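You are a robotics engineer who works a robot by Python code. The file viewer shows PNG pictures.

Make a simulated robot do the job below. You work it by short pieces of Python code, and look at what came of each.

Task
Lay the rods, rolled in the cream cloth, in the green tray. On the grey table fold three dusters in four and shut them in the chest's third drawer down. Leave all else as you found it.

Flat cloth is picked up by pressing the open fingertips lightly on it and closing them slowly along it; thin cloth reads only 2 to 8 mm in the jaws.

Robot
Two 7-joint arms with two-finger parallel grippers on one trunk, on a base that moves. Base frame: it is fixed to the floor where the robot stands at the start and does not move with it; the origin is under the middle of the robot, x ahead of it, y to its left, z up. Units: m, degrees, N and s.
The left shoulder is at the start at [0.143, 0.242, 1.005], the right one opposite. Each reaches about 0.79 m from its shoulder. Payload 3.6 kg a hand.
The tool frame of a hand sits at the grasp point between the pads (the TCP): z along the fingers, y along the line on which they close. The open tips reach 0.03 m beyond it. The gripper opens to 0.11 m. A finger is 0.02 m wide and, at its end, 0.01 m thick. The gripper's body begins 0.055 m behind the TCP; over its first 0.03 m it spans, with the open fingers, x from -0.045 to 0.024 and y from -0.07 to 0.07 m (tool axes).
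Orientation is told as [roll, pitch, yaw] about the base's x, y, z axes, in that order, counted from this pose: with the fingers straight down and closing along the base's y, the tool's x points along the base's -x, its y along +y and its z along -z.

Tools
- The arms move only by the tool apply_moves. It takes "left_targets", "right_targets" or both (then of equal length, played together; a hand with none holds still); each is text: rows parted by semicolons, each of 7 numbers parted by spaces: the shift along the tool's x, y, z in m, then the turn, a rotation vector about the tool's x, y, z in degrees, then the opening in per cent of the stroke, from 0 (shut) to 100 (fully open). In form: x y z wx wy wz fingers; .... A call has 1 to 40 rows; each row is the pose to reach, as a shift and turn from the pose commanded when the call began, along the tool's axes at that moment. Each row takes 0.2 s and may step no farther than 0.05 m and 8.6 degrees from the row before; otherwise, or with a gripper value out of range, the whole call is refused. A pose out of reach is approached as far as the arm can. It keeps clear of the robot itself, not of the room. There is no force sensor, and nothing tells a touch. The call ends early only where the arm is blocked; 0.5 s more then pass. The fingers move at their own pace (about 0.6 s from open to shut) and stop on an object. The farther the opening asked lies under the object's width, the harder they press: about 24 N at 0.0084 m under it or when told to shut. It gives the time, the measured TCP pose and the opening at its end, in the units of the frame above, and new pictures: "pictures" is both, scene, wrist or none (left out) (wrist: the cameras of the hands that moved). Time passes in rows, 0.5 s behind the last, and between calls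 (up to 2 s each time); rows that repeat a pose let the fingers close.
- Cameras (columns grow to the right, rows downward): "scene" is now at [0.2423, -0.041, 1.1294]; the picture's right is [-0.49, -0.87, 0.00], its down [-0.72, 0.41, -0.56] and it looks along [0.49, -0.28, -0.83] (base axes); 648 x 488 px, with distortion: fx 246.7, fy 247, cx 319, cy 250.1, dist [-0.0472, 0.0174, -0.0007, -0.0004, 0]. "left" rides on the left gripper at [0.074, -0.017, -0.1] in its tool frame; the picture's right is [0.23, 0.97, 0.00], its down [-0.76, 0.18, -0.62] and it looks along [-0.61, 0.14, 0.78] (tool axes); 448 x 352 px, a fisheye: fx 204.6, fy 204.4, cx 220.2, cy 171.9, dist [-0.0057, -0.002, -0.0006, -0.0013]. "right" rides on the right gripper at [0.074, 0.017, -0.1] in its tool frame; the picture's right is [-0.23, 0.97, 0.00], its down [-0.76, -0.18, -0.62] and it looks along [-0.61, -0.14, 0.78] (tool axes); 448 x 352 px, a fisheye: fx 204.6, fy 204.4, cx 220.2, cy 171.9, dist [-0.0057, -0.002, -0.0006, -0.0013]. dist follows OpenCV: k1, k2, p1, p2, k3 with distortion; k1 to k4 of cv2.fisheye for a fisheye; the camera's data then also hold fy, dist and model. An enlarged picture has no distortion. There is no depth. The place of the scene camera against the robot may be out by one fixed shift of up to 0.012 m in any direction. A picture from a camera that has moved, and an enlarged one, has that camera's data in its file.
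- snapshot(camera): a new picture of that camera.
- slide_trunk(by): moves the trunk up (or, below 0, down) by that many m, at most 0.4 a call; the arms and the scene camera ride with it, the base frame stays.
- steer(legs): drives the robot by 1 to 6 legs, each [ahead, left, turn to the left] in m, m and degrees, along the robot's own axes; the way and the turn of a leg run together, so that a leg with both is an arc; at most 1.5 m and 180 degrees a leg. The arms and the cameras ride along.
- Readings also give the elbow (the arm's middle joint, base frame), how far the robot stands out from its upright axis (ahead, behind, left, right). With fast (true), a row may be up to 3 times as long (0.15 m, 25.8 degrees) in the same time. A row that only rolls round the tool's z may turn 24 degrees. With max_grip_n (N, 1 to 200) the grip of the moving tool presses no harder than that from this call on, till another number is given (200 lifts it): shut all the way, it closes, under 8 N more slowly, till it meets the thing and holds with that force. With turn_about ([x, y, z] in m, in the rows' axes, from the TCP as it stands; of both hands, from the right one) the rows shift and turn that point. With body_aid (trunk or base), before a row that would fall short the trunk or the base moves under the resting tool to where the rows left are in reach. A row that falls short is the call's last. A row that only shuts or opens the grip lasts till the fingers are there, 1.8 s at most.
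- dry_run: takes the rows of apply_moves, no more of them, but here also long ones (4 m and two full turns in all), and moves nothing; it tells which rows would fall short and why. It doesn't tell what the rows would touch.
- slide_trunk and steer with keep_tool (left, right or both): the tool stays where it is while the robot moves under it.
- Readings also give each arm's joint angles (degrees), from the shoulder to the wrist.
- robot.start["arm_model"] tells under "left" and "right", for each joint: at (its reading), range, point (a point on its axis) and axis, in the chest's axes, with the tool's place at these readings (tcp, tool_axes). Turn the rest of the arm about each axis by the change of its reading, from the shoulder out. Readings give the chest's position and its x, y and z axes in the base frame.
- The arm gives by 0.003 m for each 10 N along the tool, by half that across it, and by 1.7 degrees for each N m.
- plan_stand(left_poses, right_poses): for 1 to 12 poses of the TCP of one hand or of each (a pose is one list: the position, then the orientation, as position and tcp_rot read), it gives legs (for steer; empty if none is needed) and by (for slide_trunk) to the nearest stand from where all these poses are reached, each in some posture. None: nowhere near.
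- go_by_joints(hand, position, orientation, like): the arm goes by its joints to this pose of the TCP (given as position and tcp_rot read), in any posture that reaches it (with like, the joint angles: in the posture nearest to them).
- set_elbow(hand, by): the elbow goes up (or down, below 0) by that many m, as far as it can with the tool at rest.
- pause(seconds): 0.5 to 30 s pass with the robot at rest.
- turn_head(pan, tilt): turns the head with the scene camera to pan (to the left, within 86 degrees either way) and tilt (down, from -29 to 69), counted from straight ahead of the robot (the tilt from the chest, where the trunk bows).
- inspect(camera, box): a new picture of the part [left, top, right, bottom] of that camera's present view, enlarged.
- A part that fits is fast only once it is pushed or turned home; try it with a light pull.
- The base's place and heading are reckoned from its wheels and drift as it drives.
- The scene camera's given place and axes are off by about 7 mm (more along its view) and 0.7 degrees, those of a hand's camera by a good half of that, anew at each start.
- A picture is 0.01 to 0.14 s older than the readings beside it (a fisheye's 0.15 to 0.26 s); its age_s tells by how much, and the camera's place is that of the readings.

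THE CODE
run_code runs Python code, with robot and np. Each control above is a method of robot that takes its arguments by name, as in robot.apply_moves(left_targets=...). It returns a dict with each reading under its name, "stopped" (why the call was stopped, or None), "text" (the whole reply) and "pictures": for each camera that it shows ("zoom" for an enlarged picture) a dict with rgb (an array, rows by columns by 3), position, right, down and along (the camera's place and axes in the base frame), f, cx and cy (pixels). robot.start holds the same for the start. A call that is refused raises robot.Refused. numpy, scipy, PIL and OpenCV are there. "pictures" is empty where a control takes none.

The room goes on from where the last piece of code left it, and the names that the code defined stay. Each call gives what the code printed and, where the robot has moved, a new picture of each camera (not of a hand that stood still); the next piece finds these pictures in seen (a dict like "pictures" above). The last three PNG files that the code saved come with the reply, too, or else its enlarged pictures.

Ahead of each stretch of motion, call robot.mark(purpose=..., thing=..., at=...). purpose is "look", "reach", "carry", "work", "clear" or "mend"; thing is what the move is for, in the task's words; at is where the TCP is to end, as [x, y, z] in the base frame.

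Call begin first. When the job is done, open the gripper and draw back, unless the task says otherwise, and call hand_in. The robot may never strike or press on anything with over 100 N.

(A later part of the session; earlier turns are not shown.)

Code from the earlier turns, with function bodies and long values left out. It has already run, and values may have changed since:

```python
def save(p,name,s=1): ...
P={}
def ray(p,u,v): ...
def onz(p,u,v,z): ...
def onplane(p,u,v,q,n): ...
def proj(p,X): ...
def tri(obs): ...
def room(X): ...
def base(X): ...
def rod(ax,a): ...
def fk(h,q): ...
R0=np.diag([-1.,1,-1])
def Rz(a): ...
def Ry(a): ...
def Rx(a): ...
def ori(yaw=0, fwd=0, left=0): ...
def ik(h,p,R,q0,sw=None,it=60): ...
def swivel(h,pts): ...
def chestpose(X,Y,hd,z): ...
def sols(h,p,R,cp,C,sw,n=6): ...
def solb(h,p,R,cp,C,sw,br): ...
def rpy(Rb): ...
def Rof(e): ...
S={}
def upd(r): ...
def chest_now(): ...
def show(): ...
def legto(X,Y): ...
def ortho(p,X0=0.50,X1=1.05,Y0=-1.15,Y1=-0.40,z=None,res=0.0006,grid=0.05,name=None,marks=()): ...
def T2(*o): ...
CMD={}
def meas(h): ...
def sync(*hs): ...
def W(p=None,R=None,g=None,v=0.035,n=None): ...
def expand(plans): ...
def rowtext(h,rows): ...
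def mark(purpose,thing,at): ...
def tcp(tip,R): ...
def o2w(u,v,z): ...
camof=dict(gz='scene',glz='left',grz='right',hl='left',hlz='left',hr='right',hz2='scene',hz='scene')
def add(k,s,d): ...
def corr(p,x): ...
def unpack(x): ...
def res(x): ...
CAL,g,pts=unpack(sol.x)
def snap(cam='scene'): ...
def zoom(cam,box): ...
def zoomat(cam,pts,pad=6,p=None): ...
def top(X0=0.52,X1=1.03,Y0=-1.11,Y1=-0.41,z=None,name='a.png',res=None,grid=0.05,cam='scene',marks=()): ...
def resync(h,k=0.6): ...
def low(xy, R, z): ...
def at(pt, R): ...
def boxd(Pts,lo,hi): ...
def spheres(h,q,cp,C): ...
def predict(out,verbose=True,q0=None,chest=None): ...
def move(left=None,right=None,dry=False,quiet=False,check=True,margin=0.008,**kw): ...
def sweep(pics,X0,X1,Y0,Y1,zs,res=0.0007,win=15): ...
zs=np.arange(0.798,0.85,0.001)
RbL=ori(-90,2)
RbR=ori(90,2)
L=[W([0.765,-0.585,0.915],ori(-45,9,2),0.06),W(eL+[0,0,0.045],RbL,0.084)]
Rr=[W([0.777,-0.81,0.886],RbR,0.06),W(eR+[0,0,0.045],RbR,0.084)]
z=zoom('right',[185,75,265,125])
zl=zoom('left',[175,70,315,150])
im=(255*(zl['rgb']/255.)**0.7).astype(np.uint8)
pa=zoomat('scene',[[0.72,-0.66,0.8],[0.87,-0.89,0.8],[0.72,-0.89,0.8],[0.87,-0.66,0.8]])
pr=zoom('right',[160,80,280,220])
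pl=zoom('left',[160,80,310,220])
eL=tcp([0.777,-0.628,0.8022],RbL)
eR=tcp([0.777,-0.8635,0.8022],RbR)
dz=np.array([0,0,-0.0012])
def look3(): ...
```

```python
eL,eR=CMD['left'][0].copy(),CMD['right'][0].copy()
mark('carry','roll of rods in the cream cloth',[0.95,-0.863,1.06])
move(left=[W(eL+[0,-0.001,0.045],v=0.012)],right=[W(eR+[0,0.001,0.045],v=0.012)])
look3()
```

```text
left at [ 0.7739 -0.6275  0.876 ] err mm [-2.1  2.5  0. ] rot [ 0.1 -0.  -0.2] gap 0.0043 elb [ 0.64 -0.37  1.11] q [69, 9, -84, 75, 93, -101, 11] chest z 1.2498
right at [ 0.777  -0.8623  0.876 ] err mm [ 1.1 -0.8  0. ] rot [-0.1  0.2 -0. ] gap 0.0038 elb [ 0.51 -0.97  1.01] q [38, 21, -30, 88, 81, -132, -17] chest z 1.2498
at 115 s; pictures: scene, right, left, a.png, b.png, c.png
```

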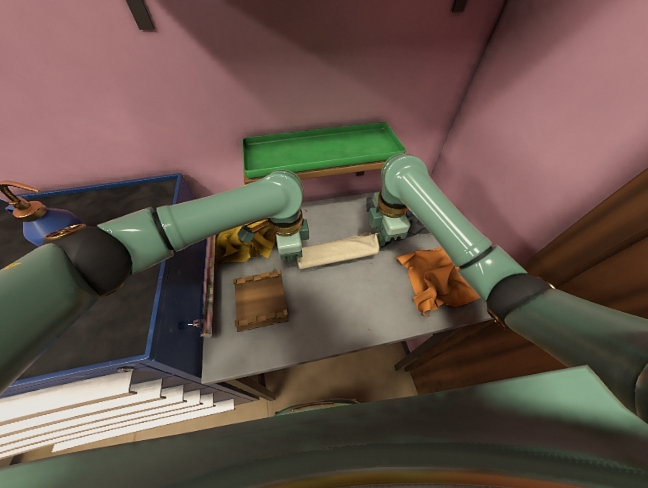

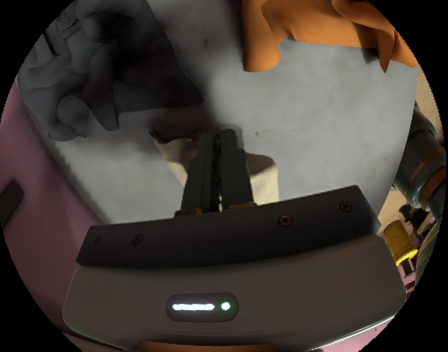

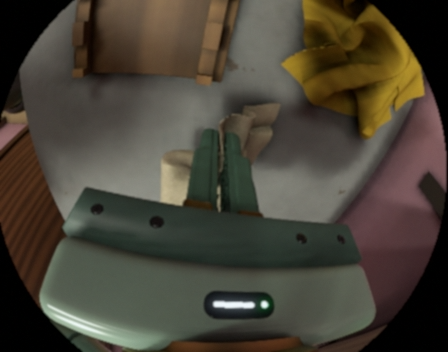

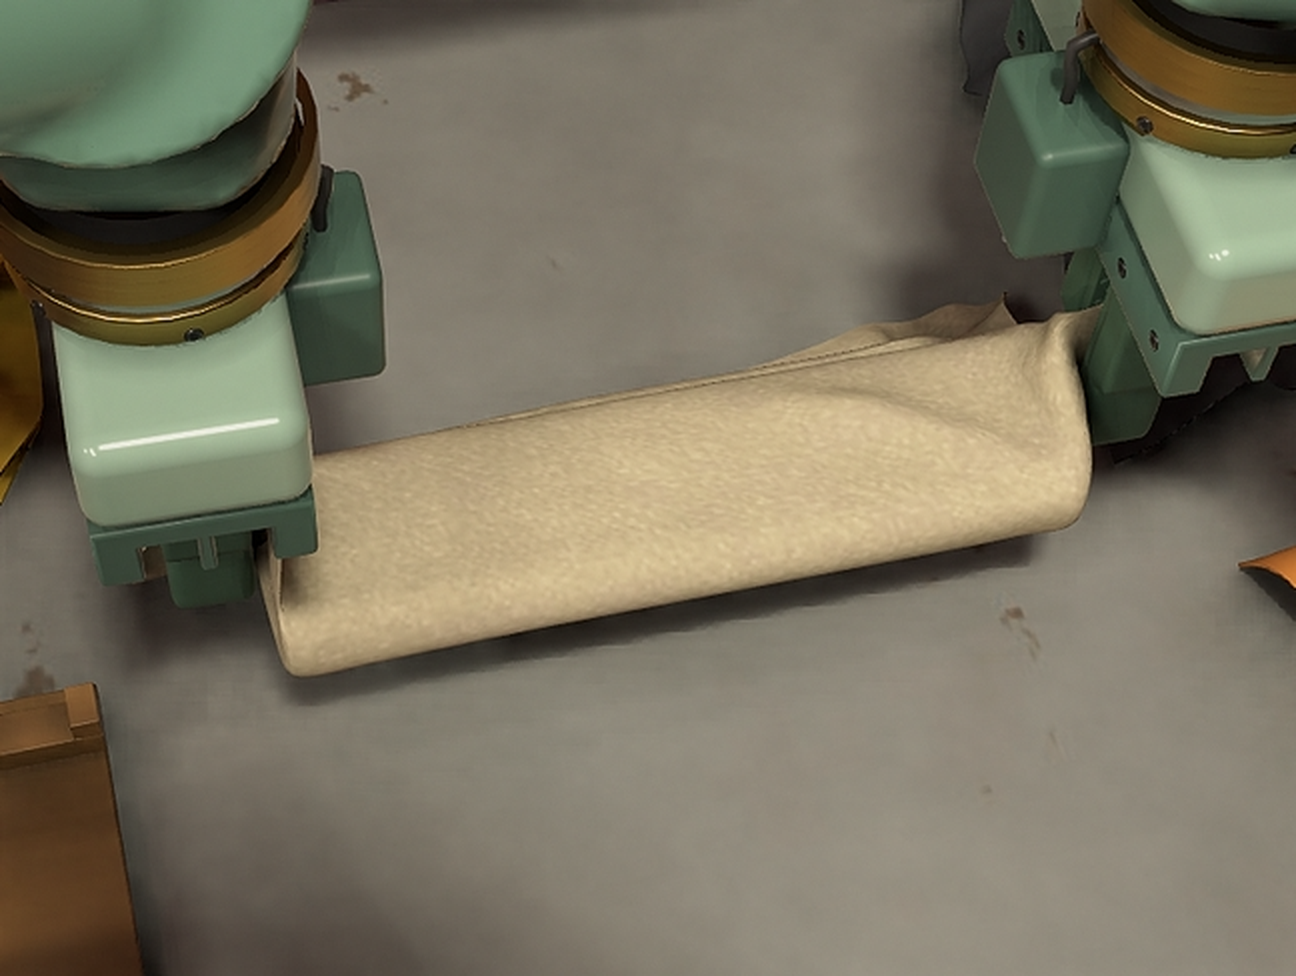

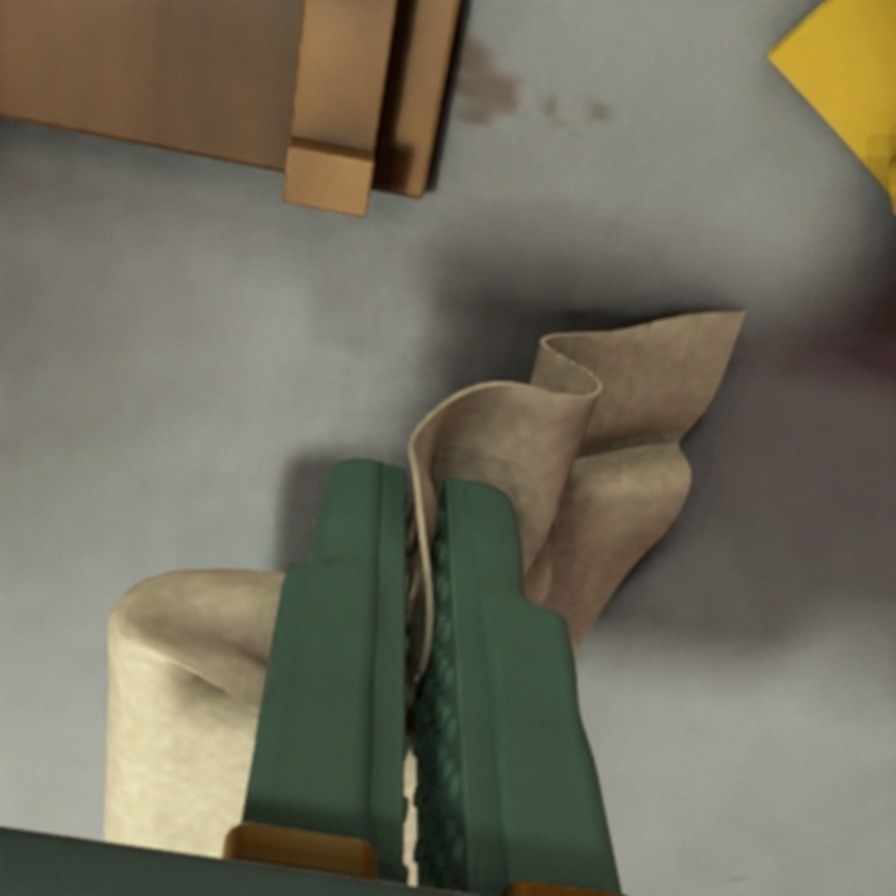

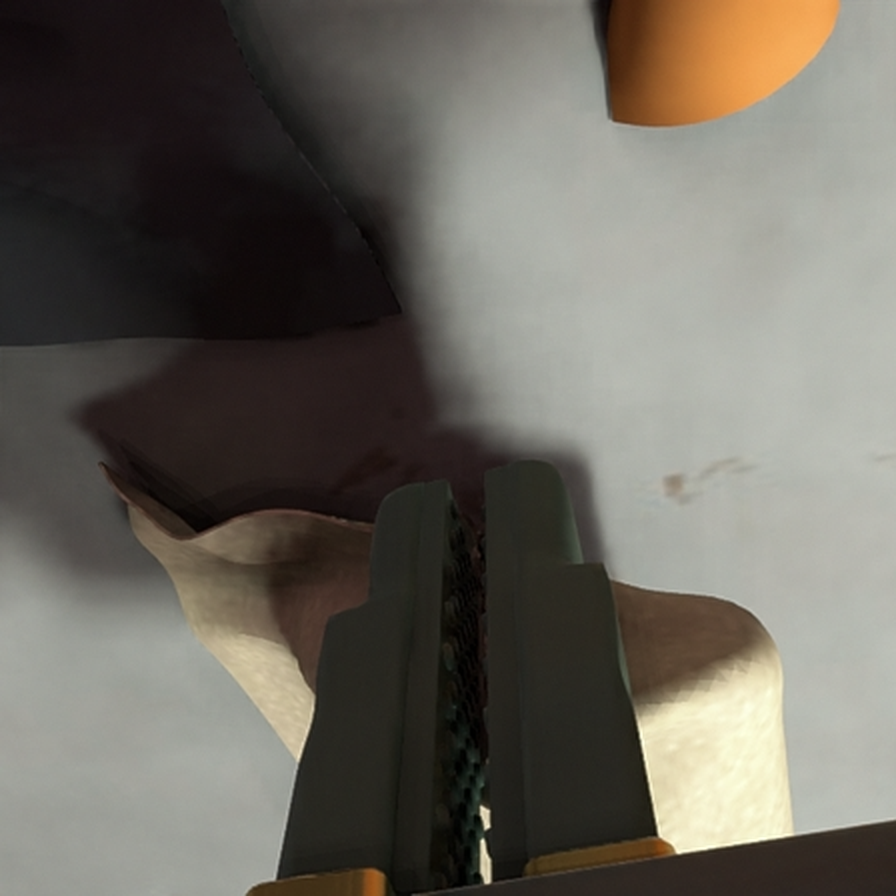

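```python
resync('left');resync('right')
def rollpath(pts):
    L=[];Rr=[]
    for x,z,tl,v in pts:
        a,b=ori(-90,tl),ori(90,tl)
        L.append(W(tcp([x,-0.626,z],a),a,v=v));Rr.append(W(tcp([x,-0.8575,z],b),b,v=v))
    return L,Rr
path=[(0.785,0.90,8,0.025),(0.80,0.98,15,0.03),(0.815,1.05,20,0.03),(0.84,1.078,22,0.025),(0.89,1.076,22,0.02),(0.93,1.068,22,0.015),(0.95,1.055,22,0.012),(0.962,1.040,22,0.01)]
L,Rr=rollpath(path)
move(left=L,right=Rr,dry=True)
```

```text
pred left 21 rows bad [] elbow [ 0.65 -0.43  1.12] [ 0.67 -0.35  1.24] q [70, -2, -84, 45, 87, -116, -11] [92, 14, -74, 93, 104, -98, 29]
 pred right 21 rows bad [] elbow [ 0.51 -1.01  1.01] [ 0.62 -0.92  1.14] q [38, 11, -33, 61, 67, -150, -35] [70, 29, -25, 106, 106, -118, 9]
  tight {('left', 'wall'): (0.028, 'hand', 20), ('right', 'wall'): (0.028, 'hand', 20)}
  every row is in reach
at 115 s; pictures: scene
```

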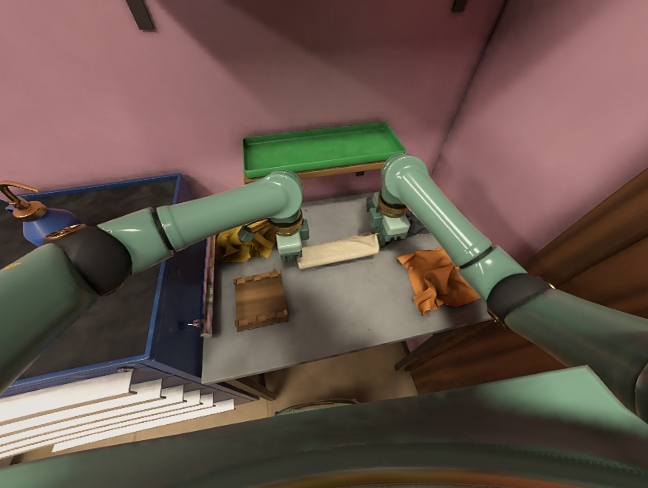

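```python
move(left=L[:2],right=Rr[:2])
assert room(S['right_elbow'])[1]>-1.025
move(left=L[2:4],right=Rr[2:4])
save(zoomat('scene',[[0.75,-0.58,0.95],[1.0,-0.92,1.1],[0.75,-0.92,0.95],[1.0,-0.58,1.1]]),'a.png',2)
save(zoom('left',[150,20,340,210]),'b.png',2);save(zoom('right',[100,20,290,210]),'c.png',2)
```

```text
left at [ 0.7901 -0.6236  1.0048] err mm [-2.1  2.4 -4.2] rot [0.4 0.4 0.4] gap 0.0043 elb [ 0.67 -0.34  1.18] q [82, 14, -84, 92, 99, -111, 26] chest z 1.2501
right at [ 0.7911 -0.8577  1.0073] err mm [-1.1 -0.2 -1.7] rot [-0.4  0.1 -0.3] gap 0.0038 elb [ 0.53 -1.    1.06] q [48, 28, -33, 105, 96, -143, 2] chest z 1.2501
left at [ 0.8295 -0.6263  1.1023] err mm [ 0.7 -0.3 -3.5] rot [0.3 0.1 0.3] gap 0.0043 elb [ 0.67 -0.36  1.24] q [93, 13, -80, 89, 104, -116, 25] chest z 1.2488
right at [ 0.829  -0.8585  1.1061] err mm [ 0.3 -1.   0.3] rot [-0.4 -0.1 -0.5] gap 0.0037 elb [ 0.58 -1.02  1.13] q [66, 32, -41, 102, 104, -140, 5] chest z 1.2488
at 120 s; pictures: scene, right, left, a.png, b.png, c.png
```

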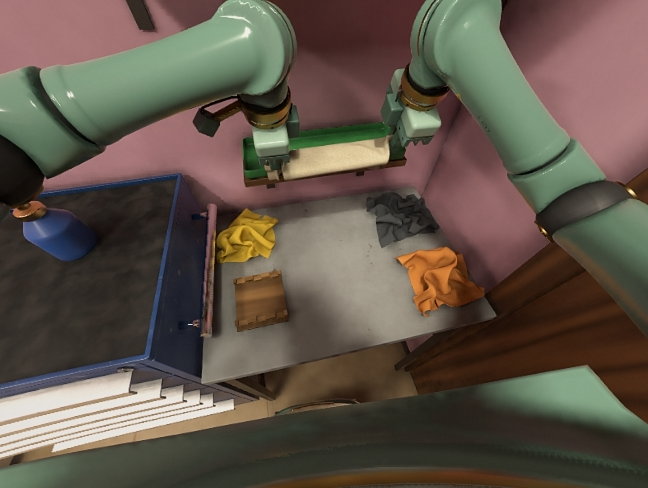

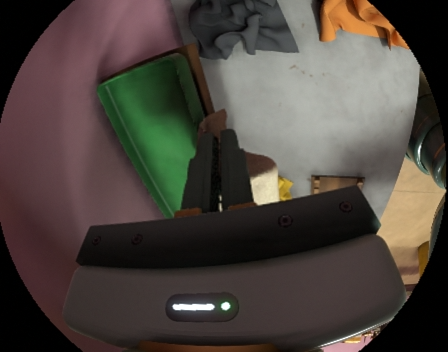

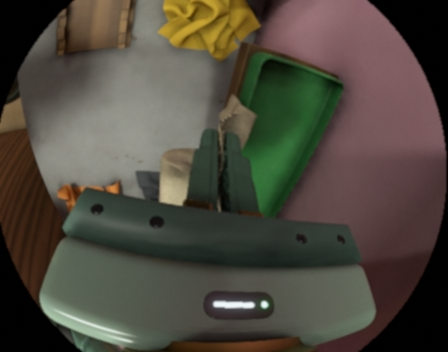

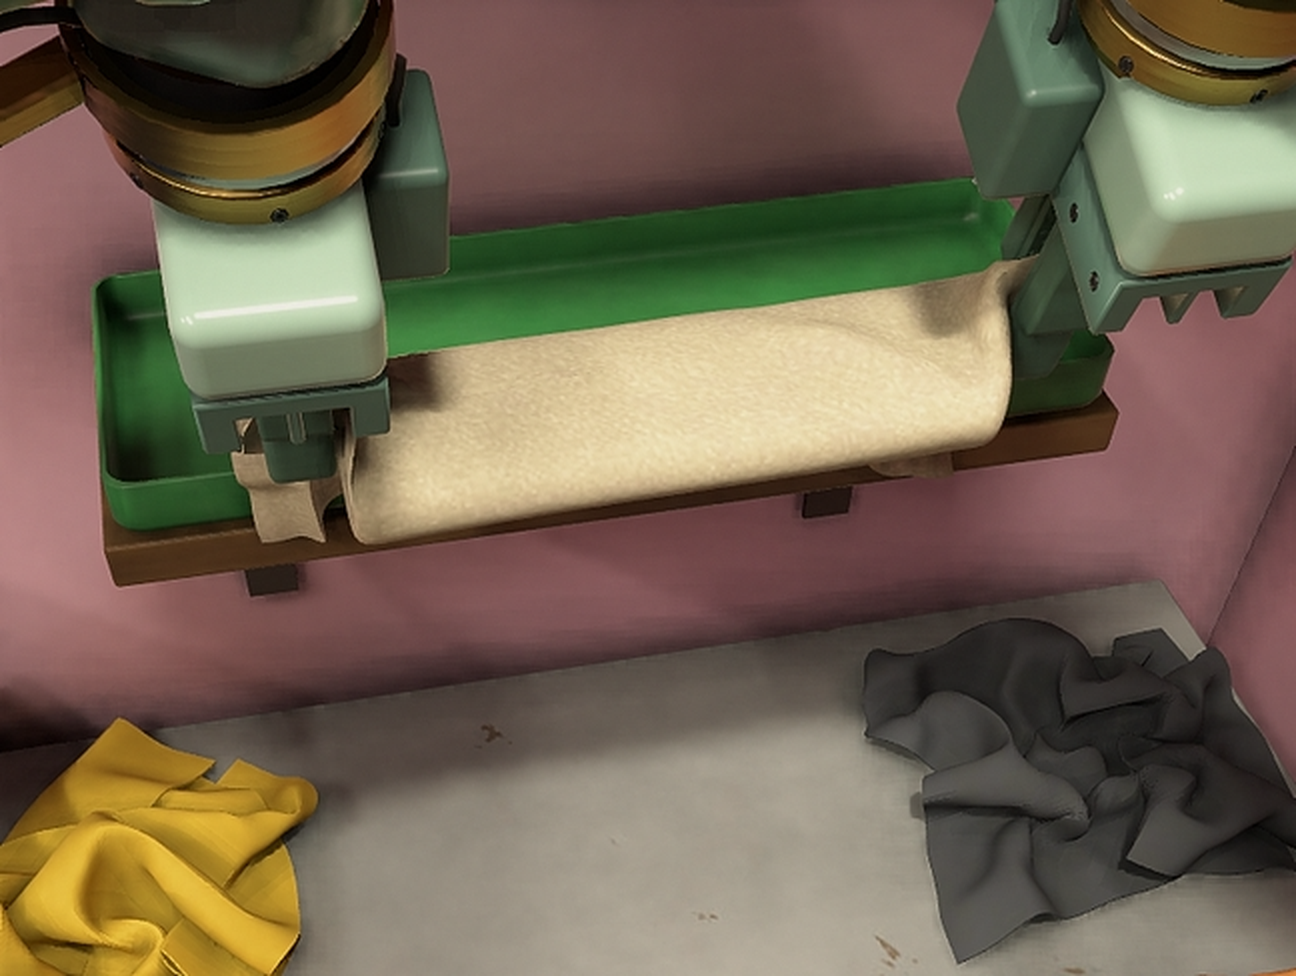

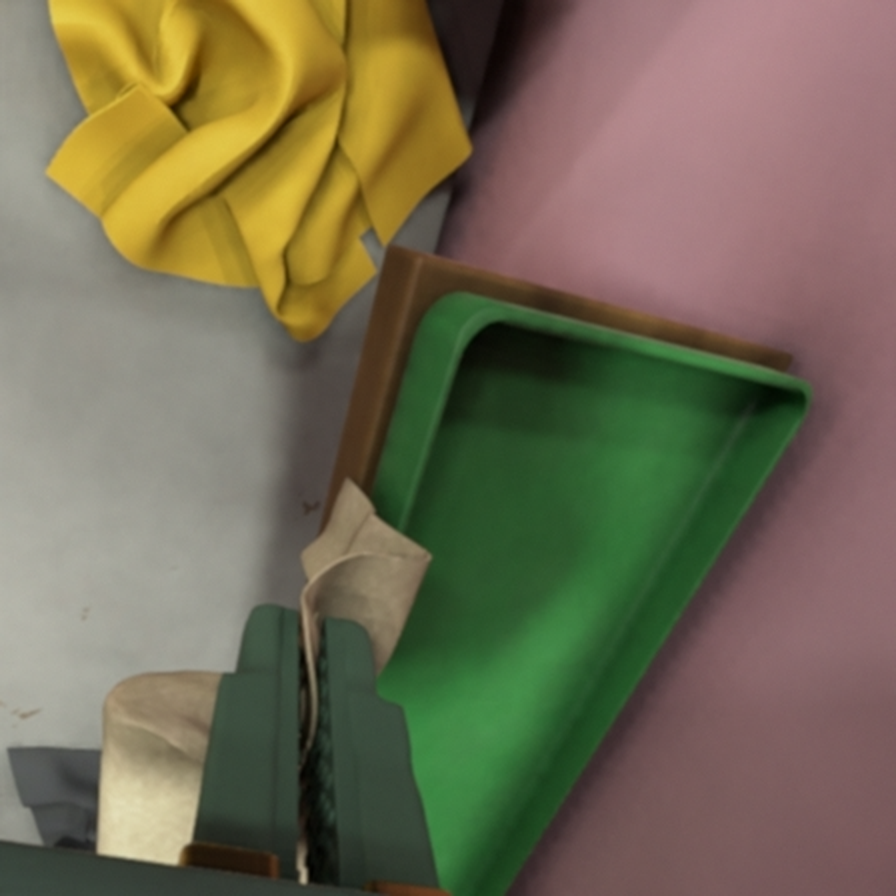

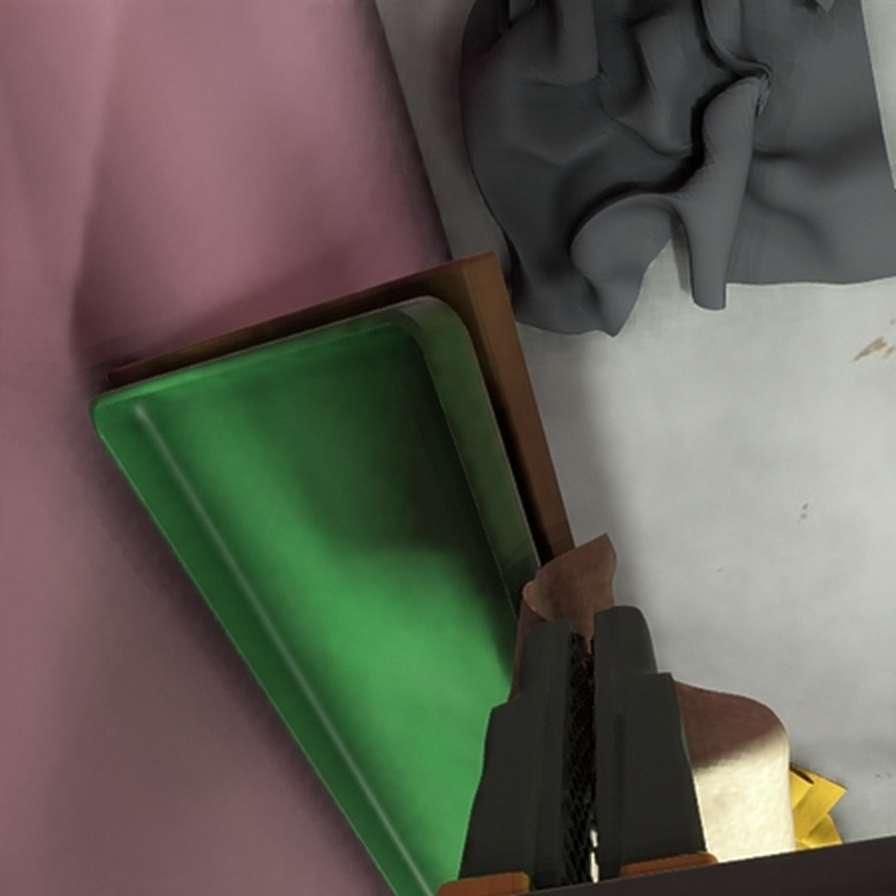

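```python
L,Rr=rollpath([(0.89,1.073,22,0.02),(0.925,1.066,22,0.015),(0.945,1.052,21,0.012),(0.958,1.038,20,0.01),(0.962,1.031,19,0.005)])
move(left=L,right=Rr)
def looktray():
    save(zoomat('scene',[[0.87,-0.55,1.0],[1.02,-0.93,1.08],[0.87,-0.93,1.0],[1.02,-0.55,1.08]]),'a.png',2)
    save(zoom('left',[140,40,320,220]),'b.png',2);save(zoom('right',[120,40,300,220]),'c.png',2)
looktray()
```

```text
tight {('left', 'wall'): (0.022, 'hand', 12), ('right', 'wall'): (0.022, 'hand', 12)}
left at [ 0.9535 -0.6253  1.0577] err mm [ 1.3  0.7 -1.7] rot [-0.1 -0.1  0.3] gap 0.0038 elb [ 0.67 -0.44  1.22] q [89, -4, -74, 39, 90, -98, -15] chest z 1.2491
right at [ 0.9524 -0.8576  1.0609] err mm [ 0.2 -0.1  1.5] rot [-0.3  0.2 -0.5] gap 0.0037 elb [ 0.62 -0.93  1.16] q [74, 13, -37, 56, 74, -115, -33] chest z 1.2491
at 123 s; pictures: scene, right, left, a.png, b.png, c.png
```

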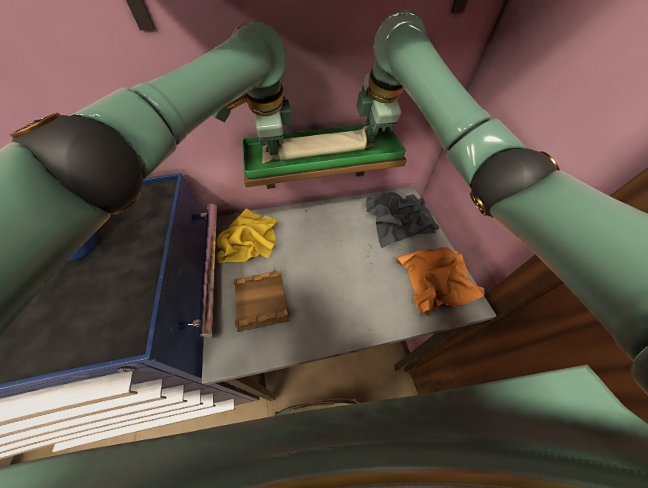

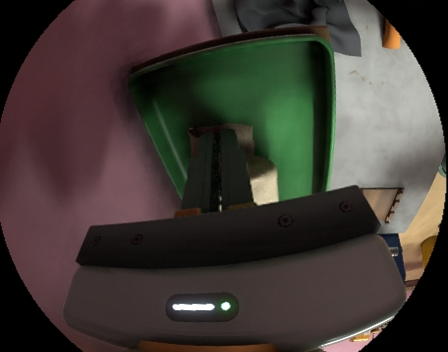

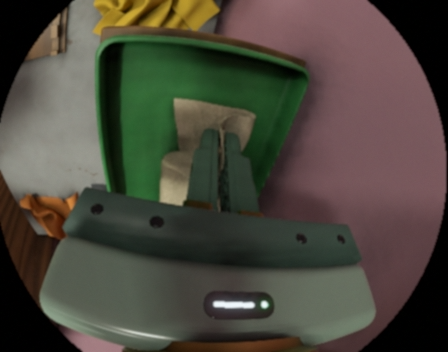

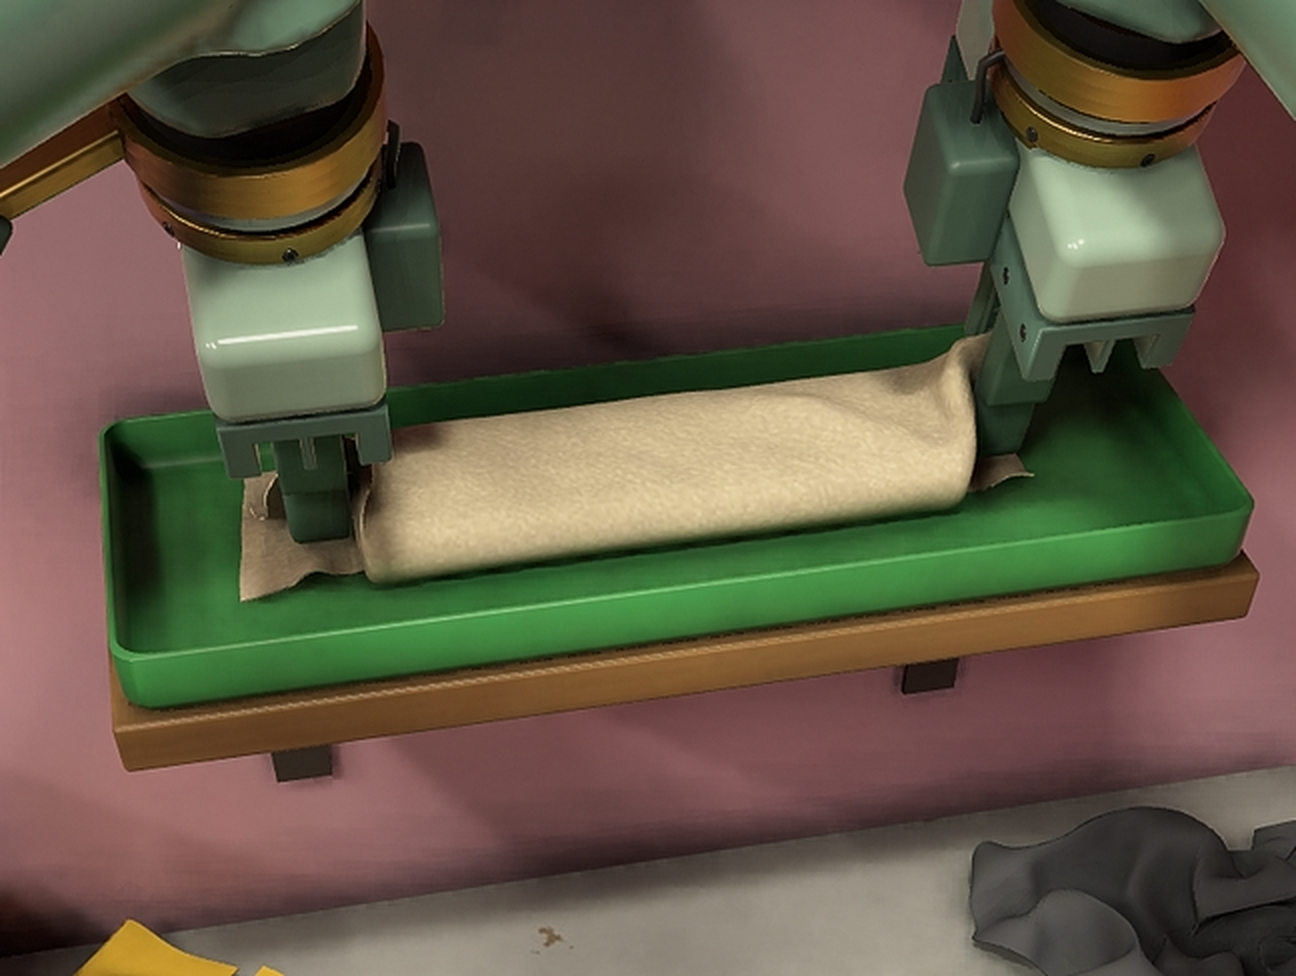

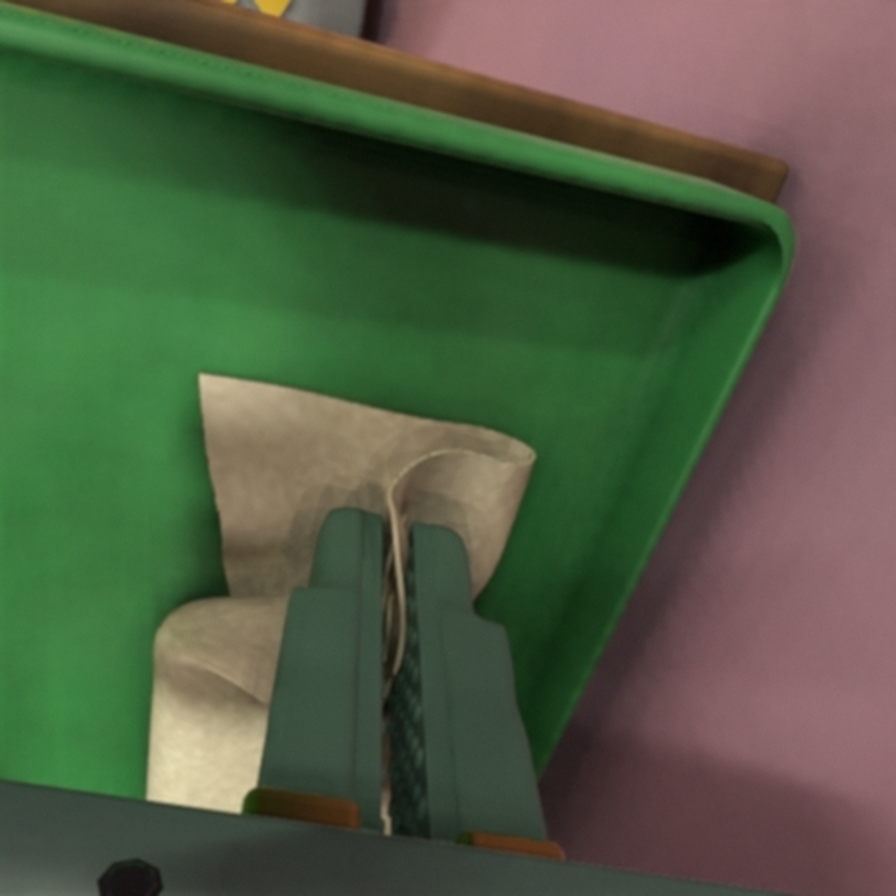

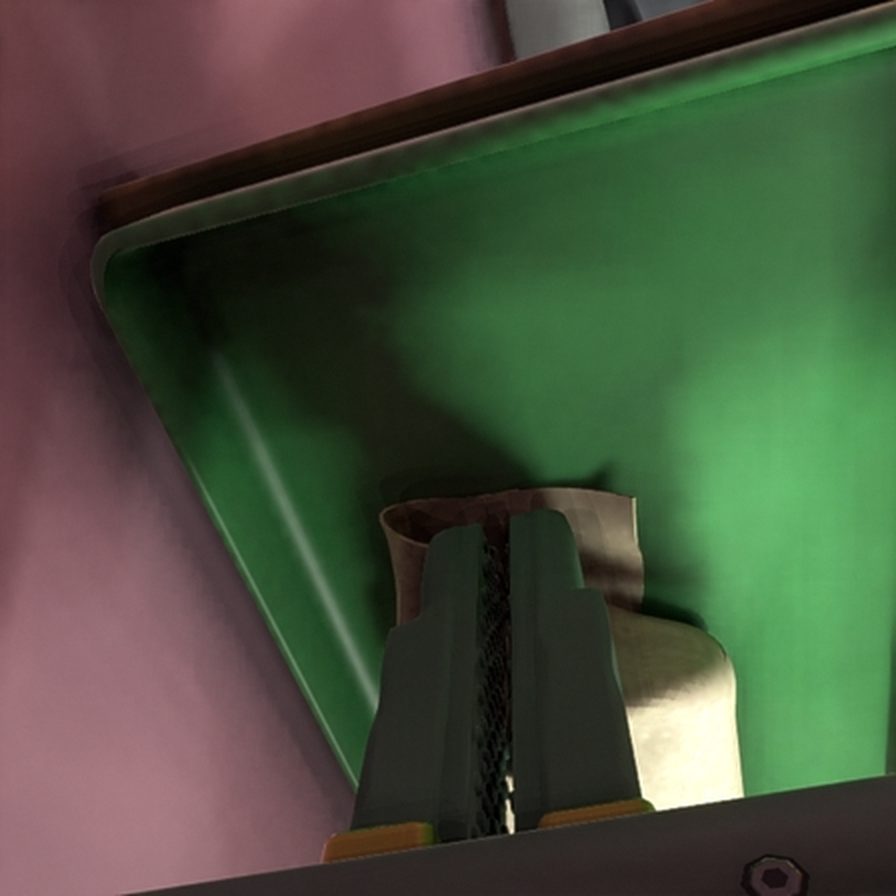

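```python
def gam(p,g=0.7): return (255*(p['rgb']/255.)**g).astype(np.uint8)
D0={}
for n,f,(X0,X1,Y0,Y1) in (('orange','a.png',(0.56,0.78,-1.11,-0.89)),('grey','b.png',(0.78,1.02,-1.10,-0.87)),('yellow','c.png',(0.81,1.02,-0.62,-0.41))):
    D0[n]=zoomat('scene',[[x,y,0.81] for x in(X0,X1) for y in(Y0,Y1)],0);save(gam(D0[n],0.6 if n=='grey' else 0.9),f,2)
```

```text
at 123 s; pictures: a.png, b.png, c.png
```

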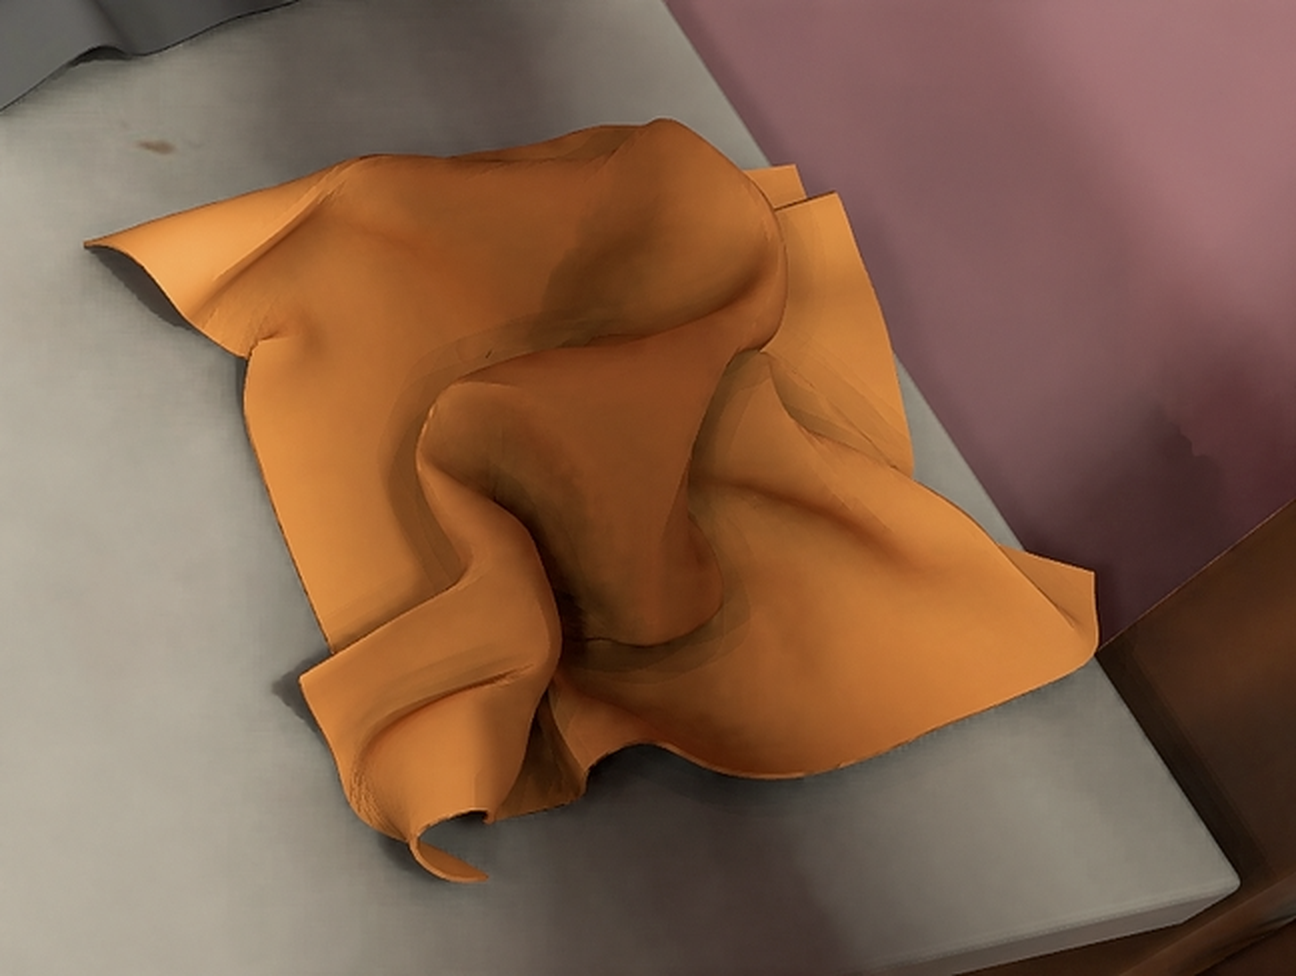

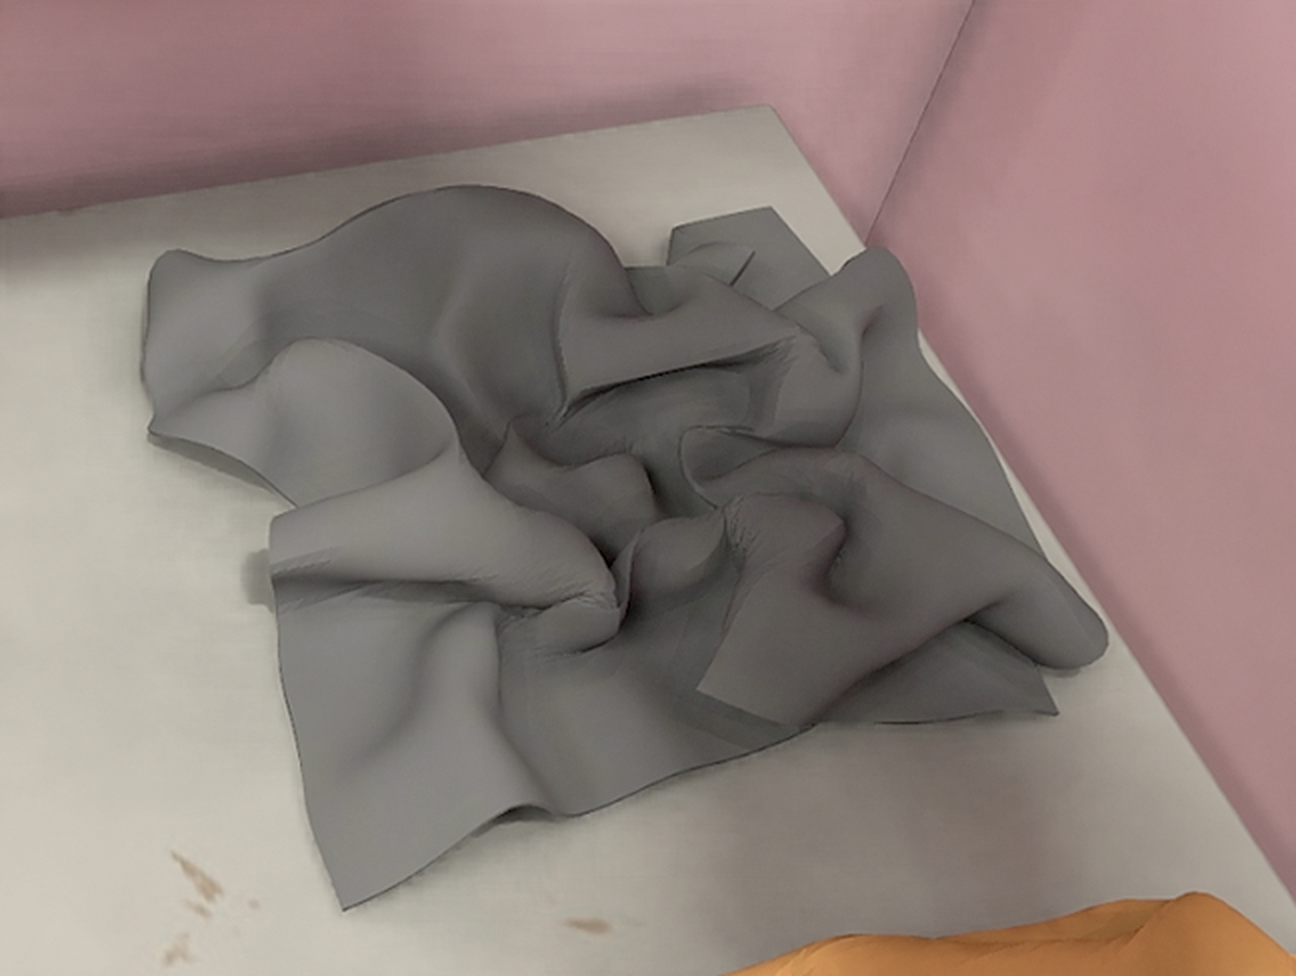

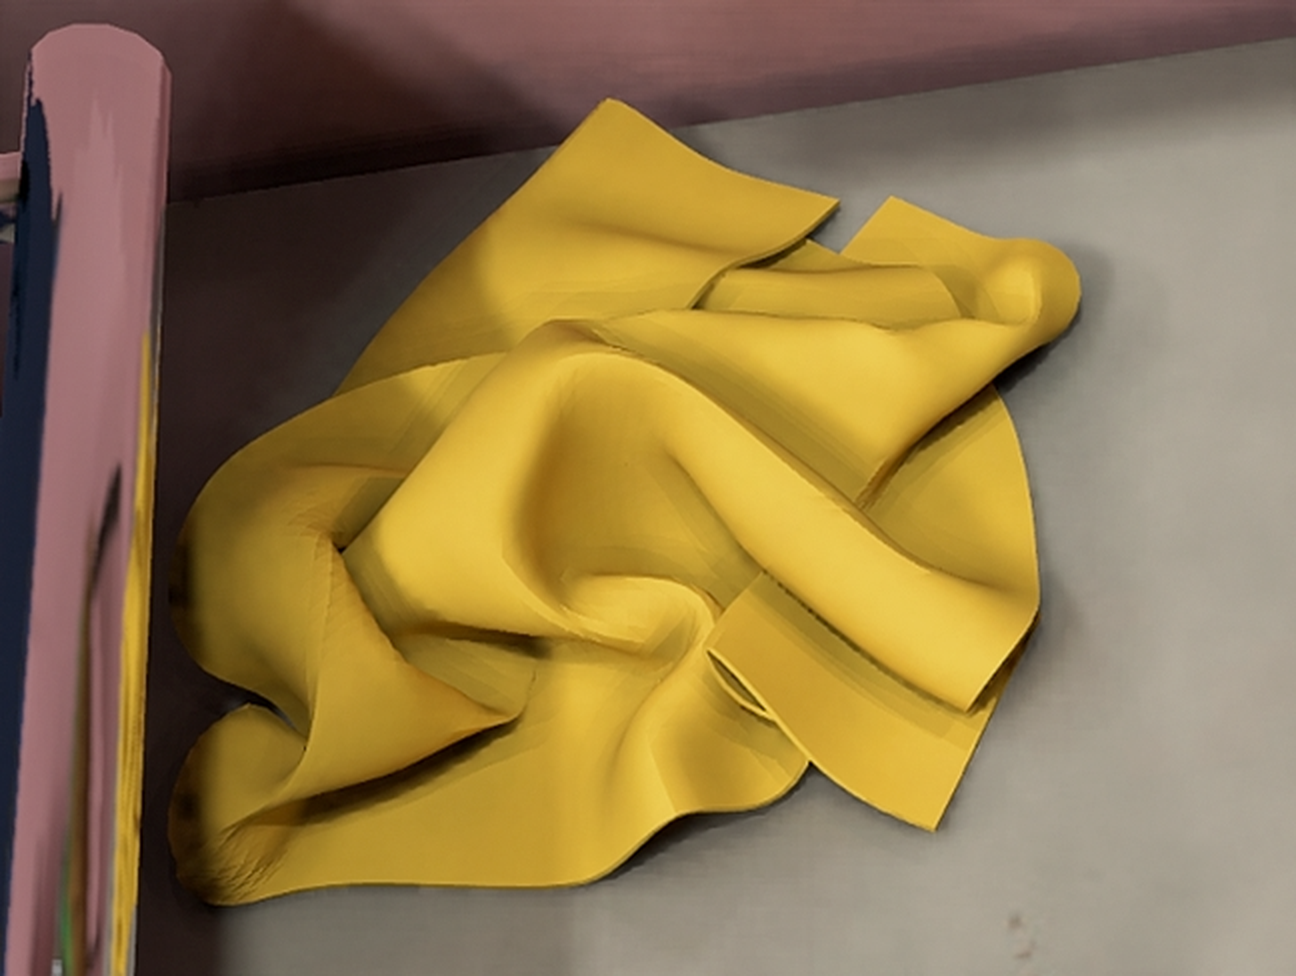

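```python
def T(*o):
    X,e=tri([(p,(u+.5)/s-.5,(v+.5)/s-.5) for p,u,v,s in o]);return room(X),e
def Z(p,u,v,z,s=2): return room(onz(p,(u+.5)/s-.5,(v+.5)/s-.5,z))
PC={k:corr(P[k],CAL[camof[k]]) for k in camof}
A,e=T((D0['orange'],85,243,2),(PC['gz'],953,446,2),(PC['glz'],53,359,2),(PC['hr'],678,188,3));print(A,e)
print(Z(D0['orange'],247,357,0.802),Z(D0['orange'],330,165,0.825),Z(D0['orange'],487,878,0.802),Z(D0['orange'],1095,572,0.81))
def oriy(yaw,tilt=0,roll=0):
    # fingers lean by tilt toward heading yaw (about the closing axis)
    return Rz(yaw)@Rx(roll)@Ry(-tilt)@R0
resync('left');resync('right')
pL,pR=CMD['left'][0].copy(),CMD['right'][0].copy();zt=CMD['left'][1][:,2]
RA=oriy(68,0);aR=low([A[0]-0.009,A[1]-0.020],RA,0.8005)
L=[W(pL+[0,0,0.003],g=0.016,n=1),W(pL+[0,0.005,0.007],g=0.036,n=2),W(pL+[0,0.010,0.007]-0.05*zt,v=0.025),W([0.83,-0.59,1.11],ori(-80,25)),W([0.74,-0.53,1.04],ori(-60,20)),W([0.72,-0.50,1.0],ori(-55,12))]
Rr=[W(pR+[0,0,0.003],g=0.016,n=1),W(pR+[0,-0.005,0.007],g=0.036,n=2),W(pR+[0,-0.010,0.007]-0.05*zt,v=0.025),W([0.83,-0.86,1.10],ori(88,25)),W([0.785,-0.89,0.96],ori(78,12)),W(aR+[0,0,0.05],RA,0.045)]
move(left=L,right=Rr,dry=True)
```

```text
[ 0.7492 -0.9027  0.8014] [0.0003, 0.0005, 0.0006, 0.0007]
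[ 0.7094 -0.929   0.802 ] [ 0.7458 -0.9595  0.825 ] [ 0.575  -0.9269  0.802 ] [ 0.6123 -1.0933  0.81  ]
 pred left 18 rows bad [] elbow [ 0.62 -0.44  1.18] [ 0.68 -0.22  1.24] q [81, -4, -85, 39, 90, -117, -15] [93, 39, -72, 121, 103, -98, 66]
 pred right 18 rows bad [] elbow [ 0.48 -1.03  1.03] [ 0.63 -0.93  1.17] q [35, 13, -37, 56, 75, -140, -33] [76, 35, -32, 104, 98, -116, 5]
  tight {('left', 'wall'): (0.021, 'hand', 2), ('left', 'shelf2'): (0.023, 'fore', 5), ('right', 'door'): (0.026, 'upper', 17), ('right', 'wall'): (0.021, 'hand', 0), ('right', 'shelf2'): (0.021, 'fore', 5)}
  every row is in reach
at 123 s; pictures: scene
```

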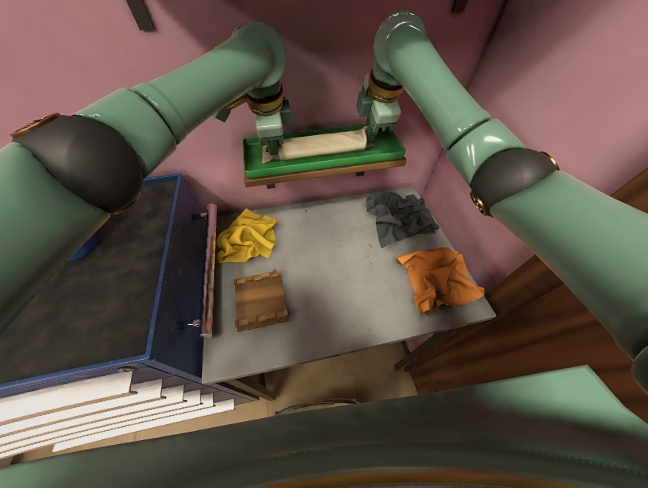

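```python
RA=oriy(68,-12);aR=low([A[0]-0.009,A[1]-0.020],RA,0.8005)
L=[W(pL+[0,0,0.003],g=0.016,n=1),W(pL+[0,0.005,0.007],g=0.036,n=2),W(pL+[0,0.012,0.007]-0.042*zt,v=0.025),W([0.83,-0.59,1.10],ori(-80,25)),W([0.75,-0.53,1.03],ori(-60,18))]
Rr=[W(pR+[0,0,0.003],g=0.016,n=1),W(pR+[0,-0.005,0.007],g=0.036,n=2),W(pR+[0,-0.012,0.007]-0.042*zt,v=0.025),W([0.835,-0.855,1.095],ori(88,22,-4)),W([0.79,-0.865,0.96],ori(78,8,-8))]
mark('clear','roll of rods in the cream cloth',[0.79,-0.865,0.96])
move(left=L,right=Rr)
top(0.85,1.05,-0.98,-0.52,z=1.040,name='a.png',grid=0.02);
move(right=[W(aR+[0,0,0.05],RA,0.045)],dry=True)
```

```text
tight {('left', 'wall'): (0.021, 'hand', 2), ('right', 'wall'): (0.021, 'hand', 0), ('right', 'shelf'): (0.023, 'hand', 13), ('right', 'shelf2'): (0.028, 'fore', 4)}
left at [ 0.7502 -0.5284  1.0319] err mm [0.2 1.6 1.9] rot [-0.1  0.1 -0.4] gap 0.0357 elb [ 0.64 -0.24  1.2 ] q [85, 34, -84, 117, 101, -113, 61] chest z 1.2487
right at [ 0.7901 -0.8642  0.9595] err mm [ 0.1  0.8 -0.5] rot [ 0.2 -0.4  0.4] gap 0.0357 elb [ 0.54 -1.02  1.08] q [54, 32, -49, 97, 94, -135, 12] chest z 1.2487
a.png X=1.050-v*0.000368 Y=-0.520-u*0.000368
 pred right 4 rows bad [] elbow [ 0.51 -1.03  1.06] [ 0.54 -1.02  1.07] q [47, 33, -50, 92, 95, -135, 14] [52, 36, -50, 96, 96, -134, 17]
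  tight {('right', 'door'): (0.024, 'upper', 3)}
  every row is in reach
at 127 s; pictures: scene, right, left, a.png
```

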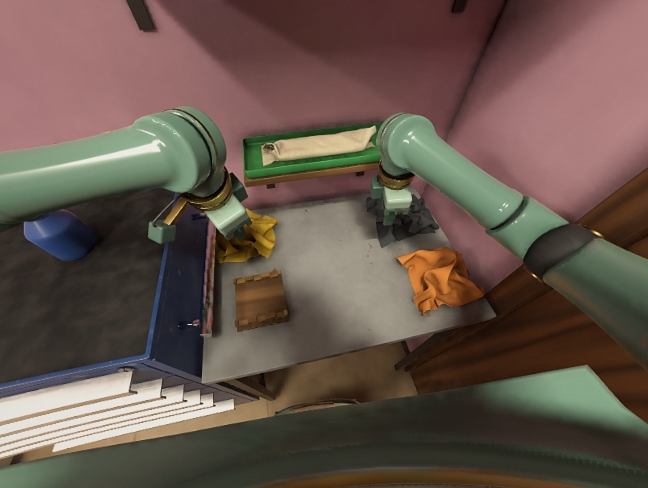

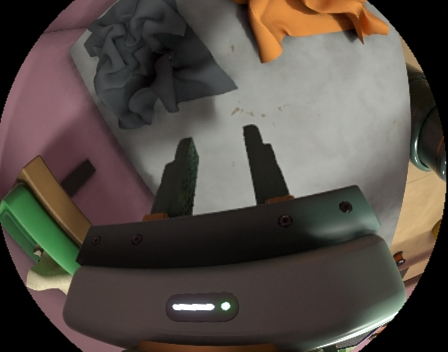

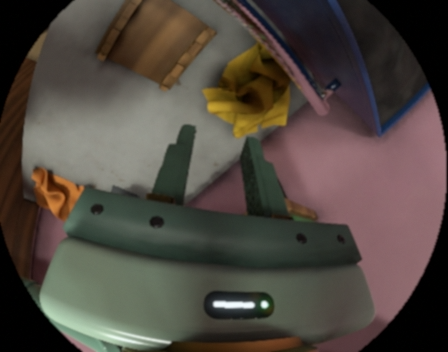

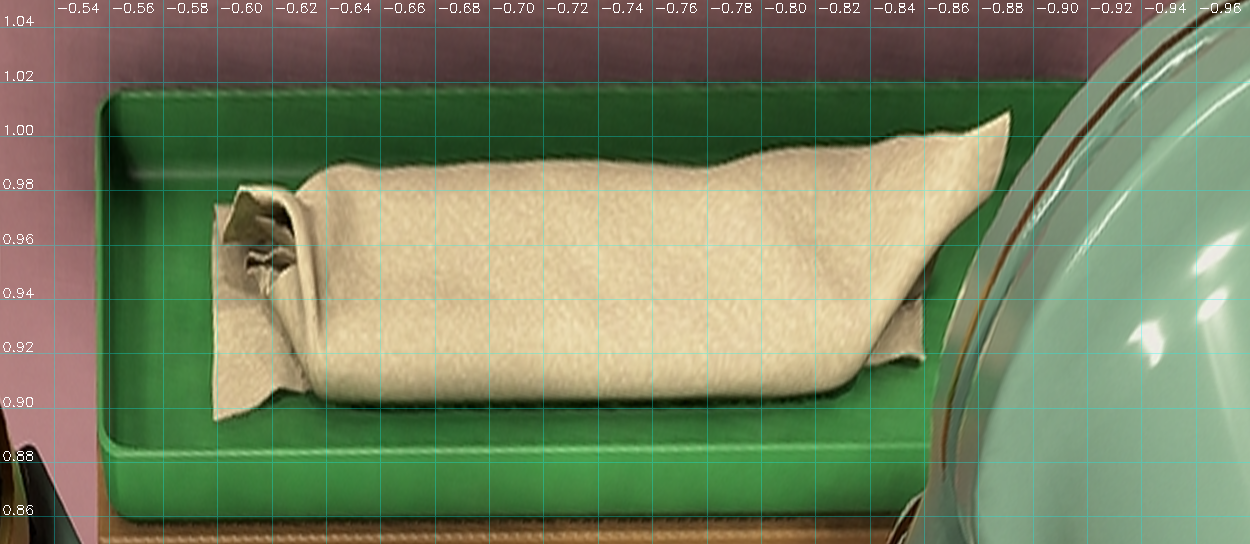

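```python
resync('left');resync('right')
RA=oriy(68,0);aR=low([A[0]-0.009,A[1]-0.019],RA,0.8003)
mark('reach','orange duster',aR)
upd(robot.set_elbow(hand='right',by=-0.05));print(room(S['right_elbow']),S['right_joint angles'])
move(right=[W(aR+[0.005,0.005,0.045],RA,0.045),W(aR+[0,0,0.02],v=0.025)])
pr=zoom('right',[130,0,310,180]);save(gam(pr,0.8),'a.png',2)
```

```text
[ 0.5307 -0.9655  1.0276] [43.3, 20.2, -30.0, 97.2, 92.0, -154.7, 13.5]
right at [ 0.7407 -0.924   0.8498] err mm [ 0.5 -2.3 -0.5] rot [0.  0.1 0.1] gap 0.0448 elb [ 0.47 -1.01  1.01] q [31, 31, -28, 91, 82, -125, -2] chest z 1.2486
at 129 s; pictures: scene, right, a.png
```

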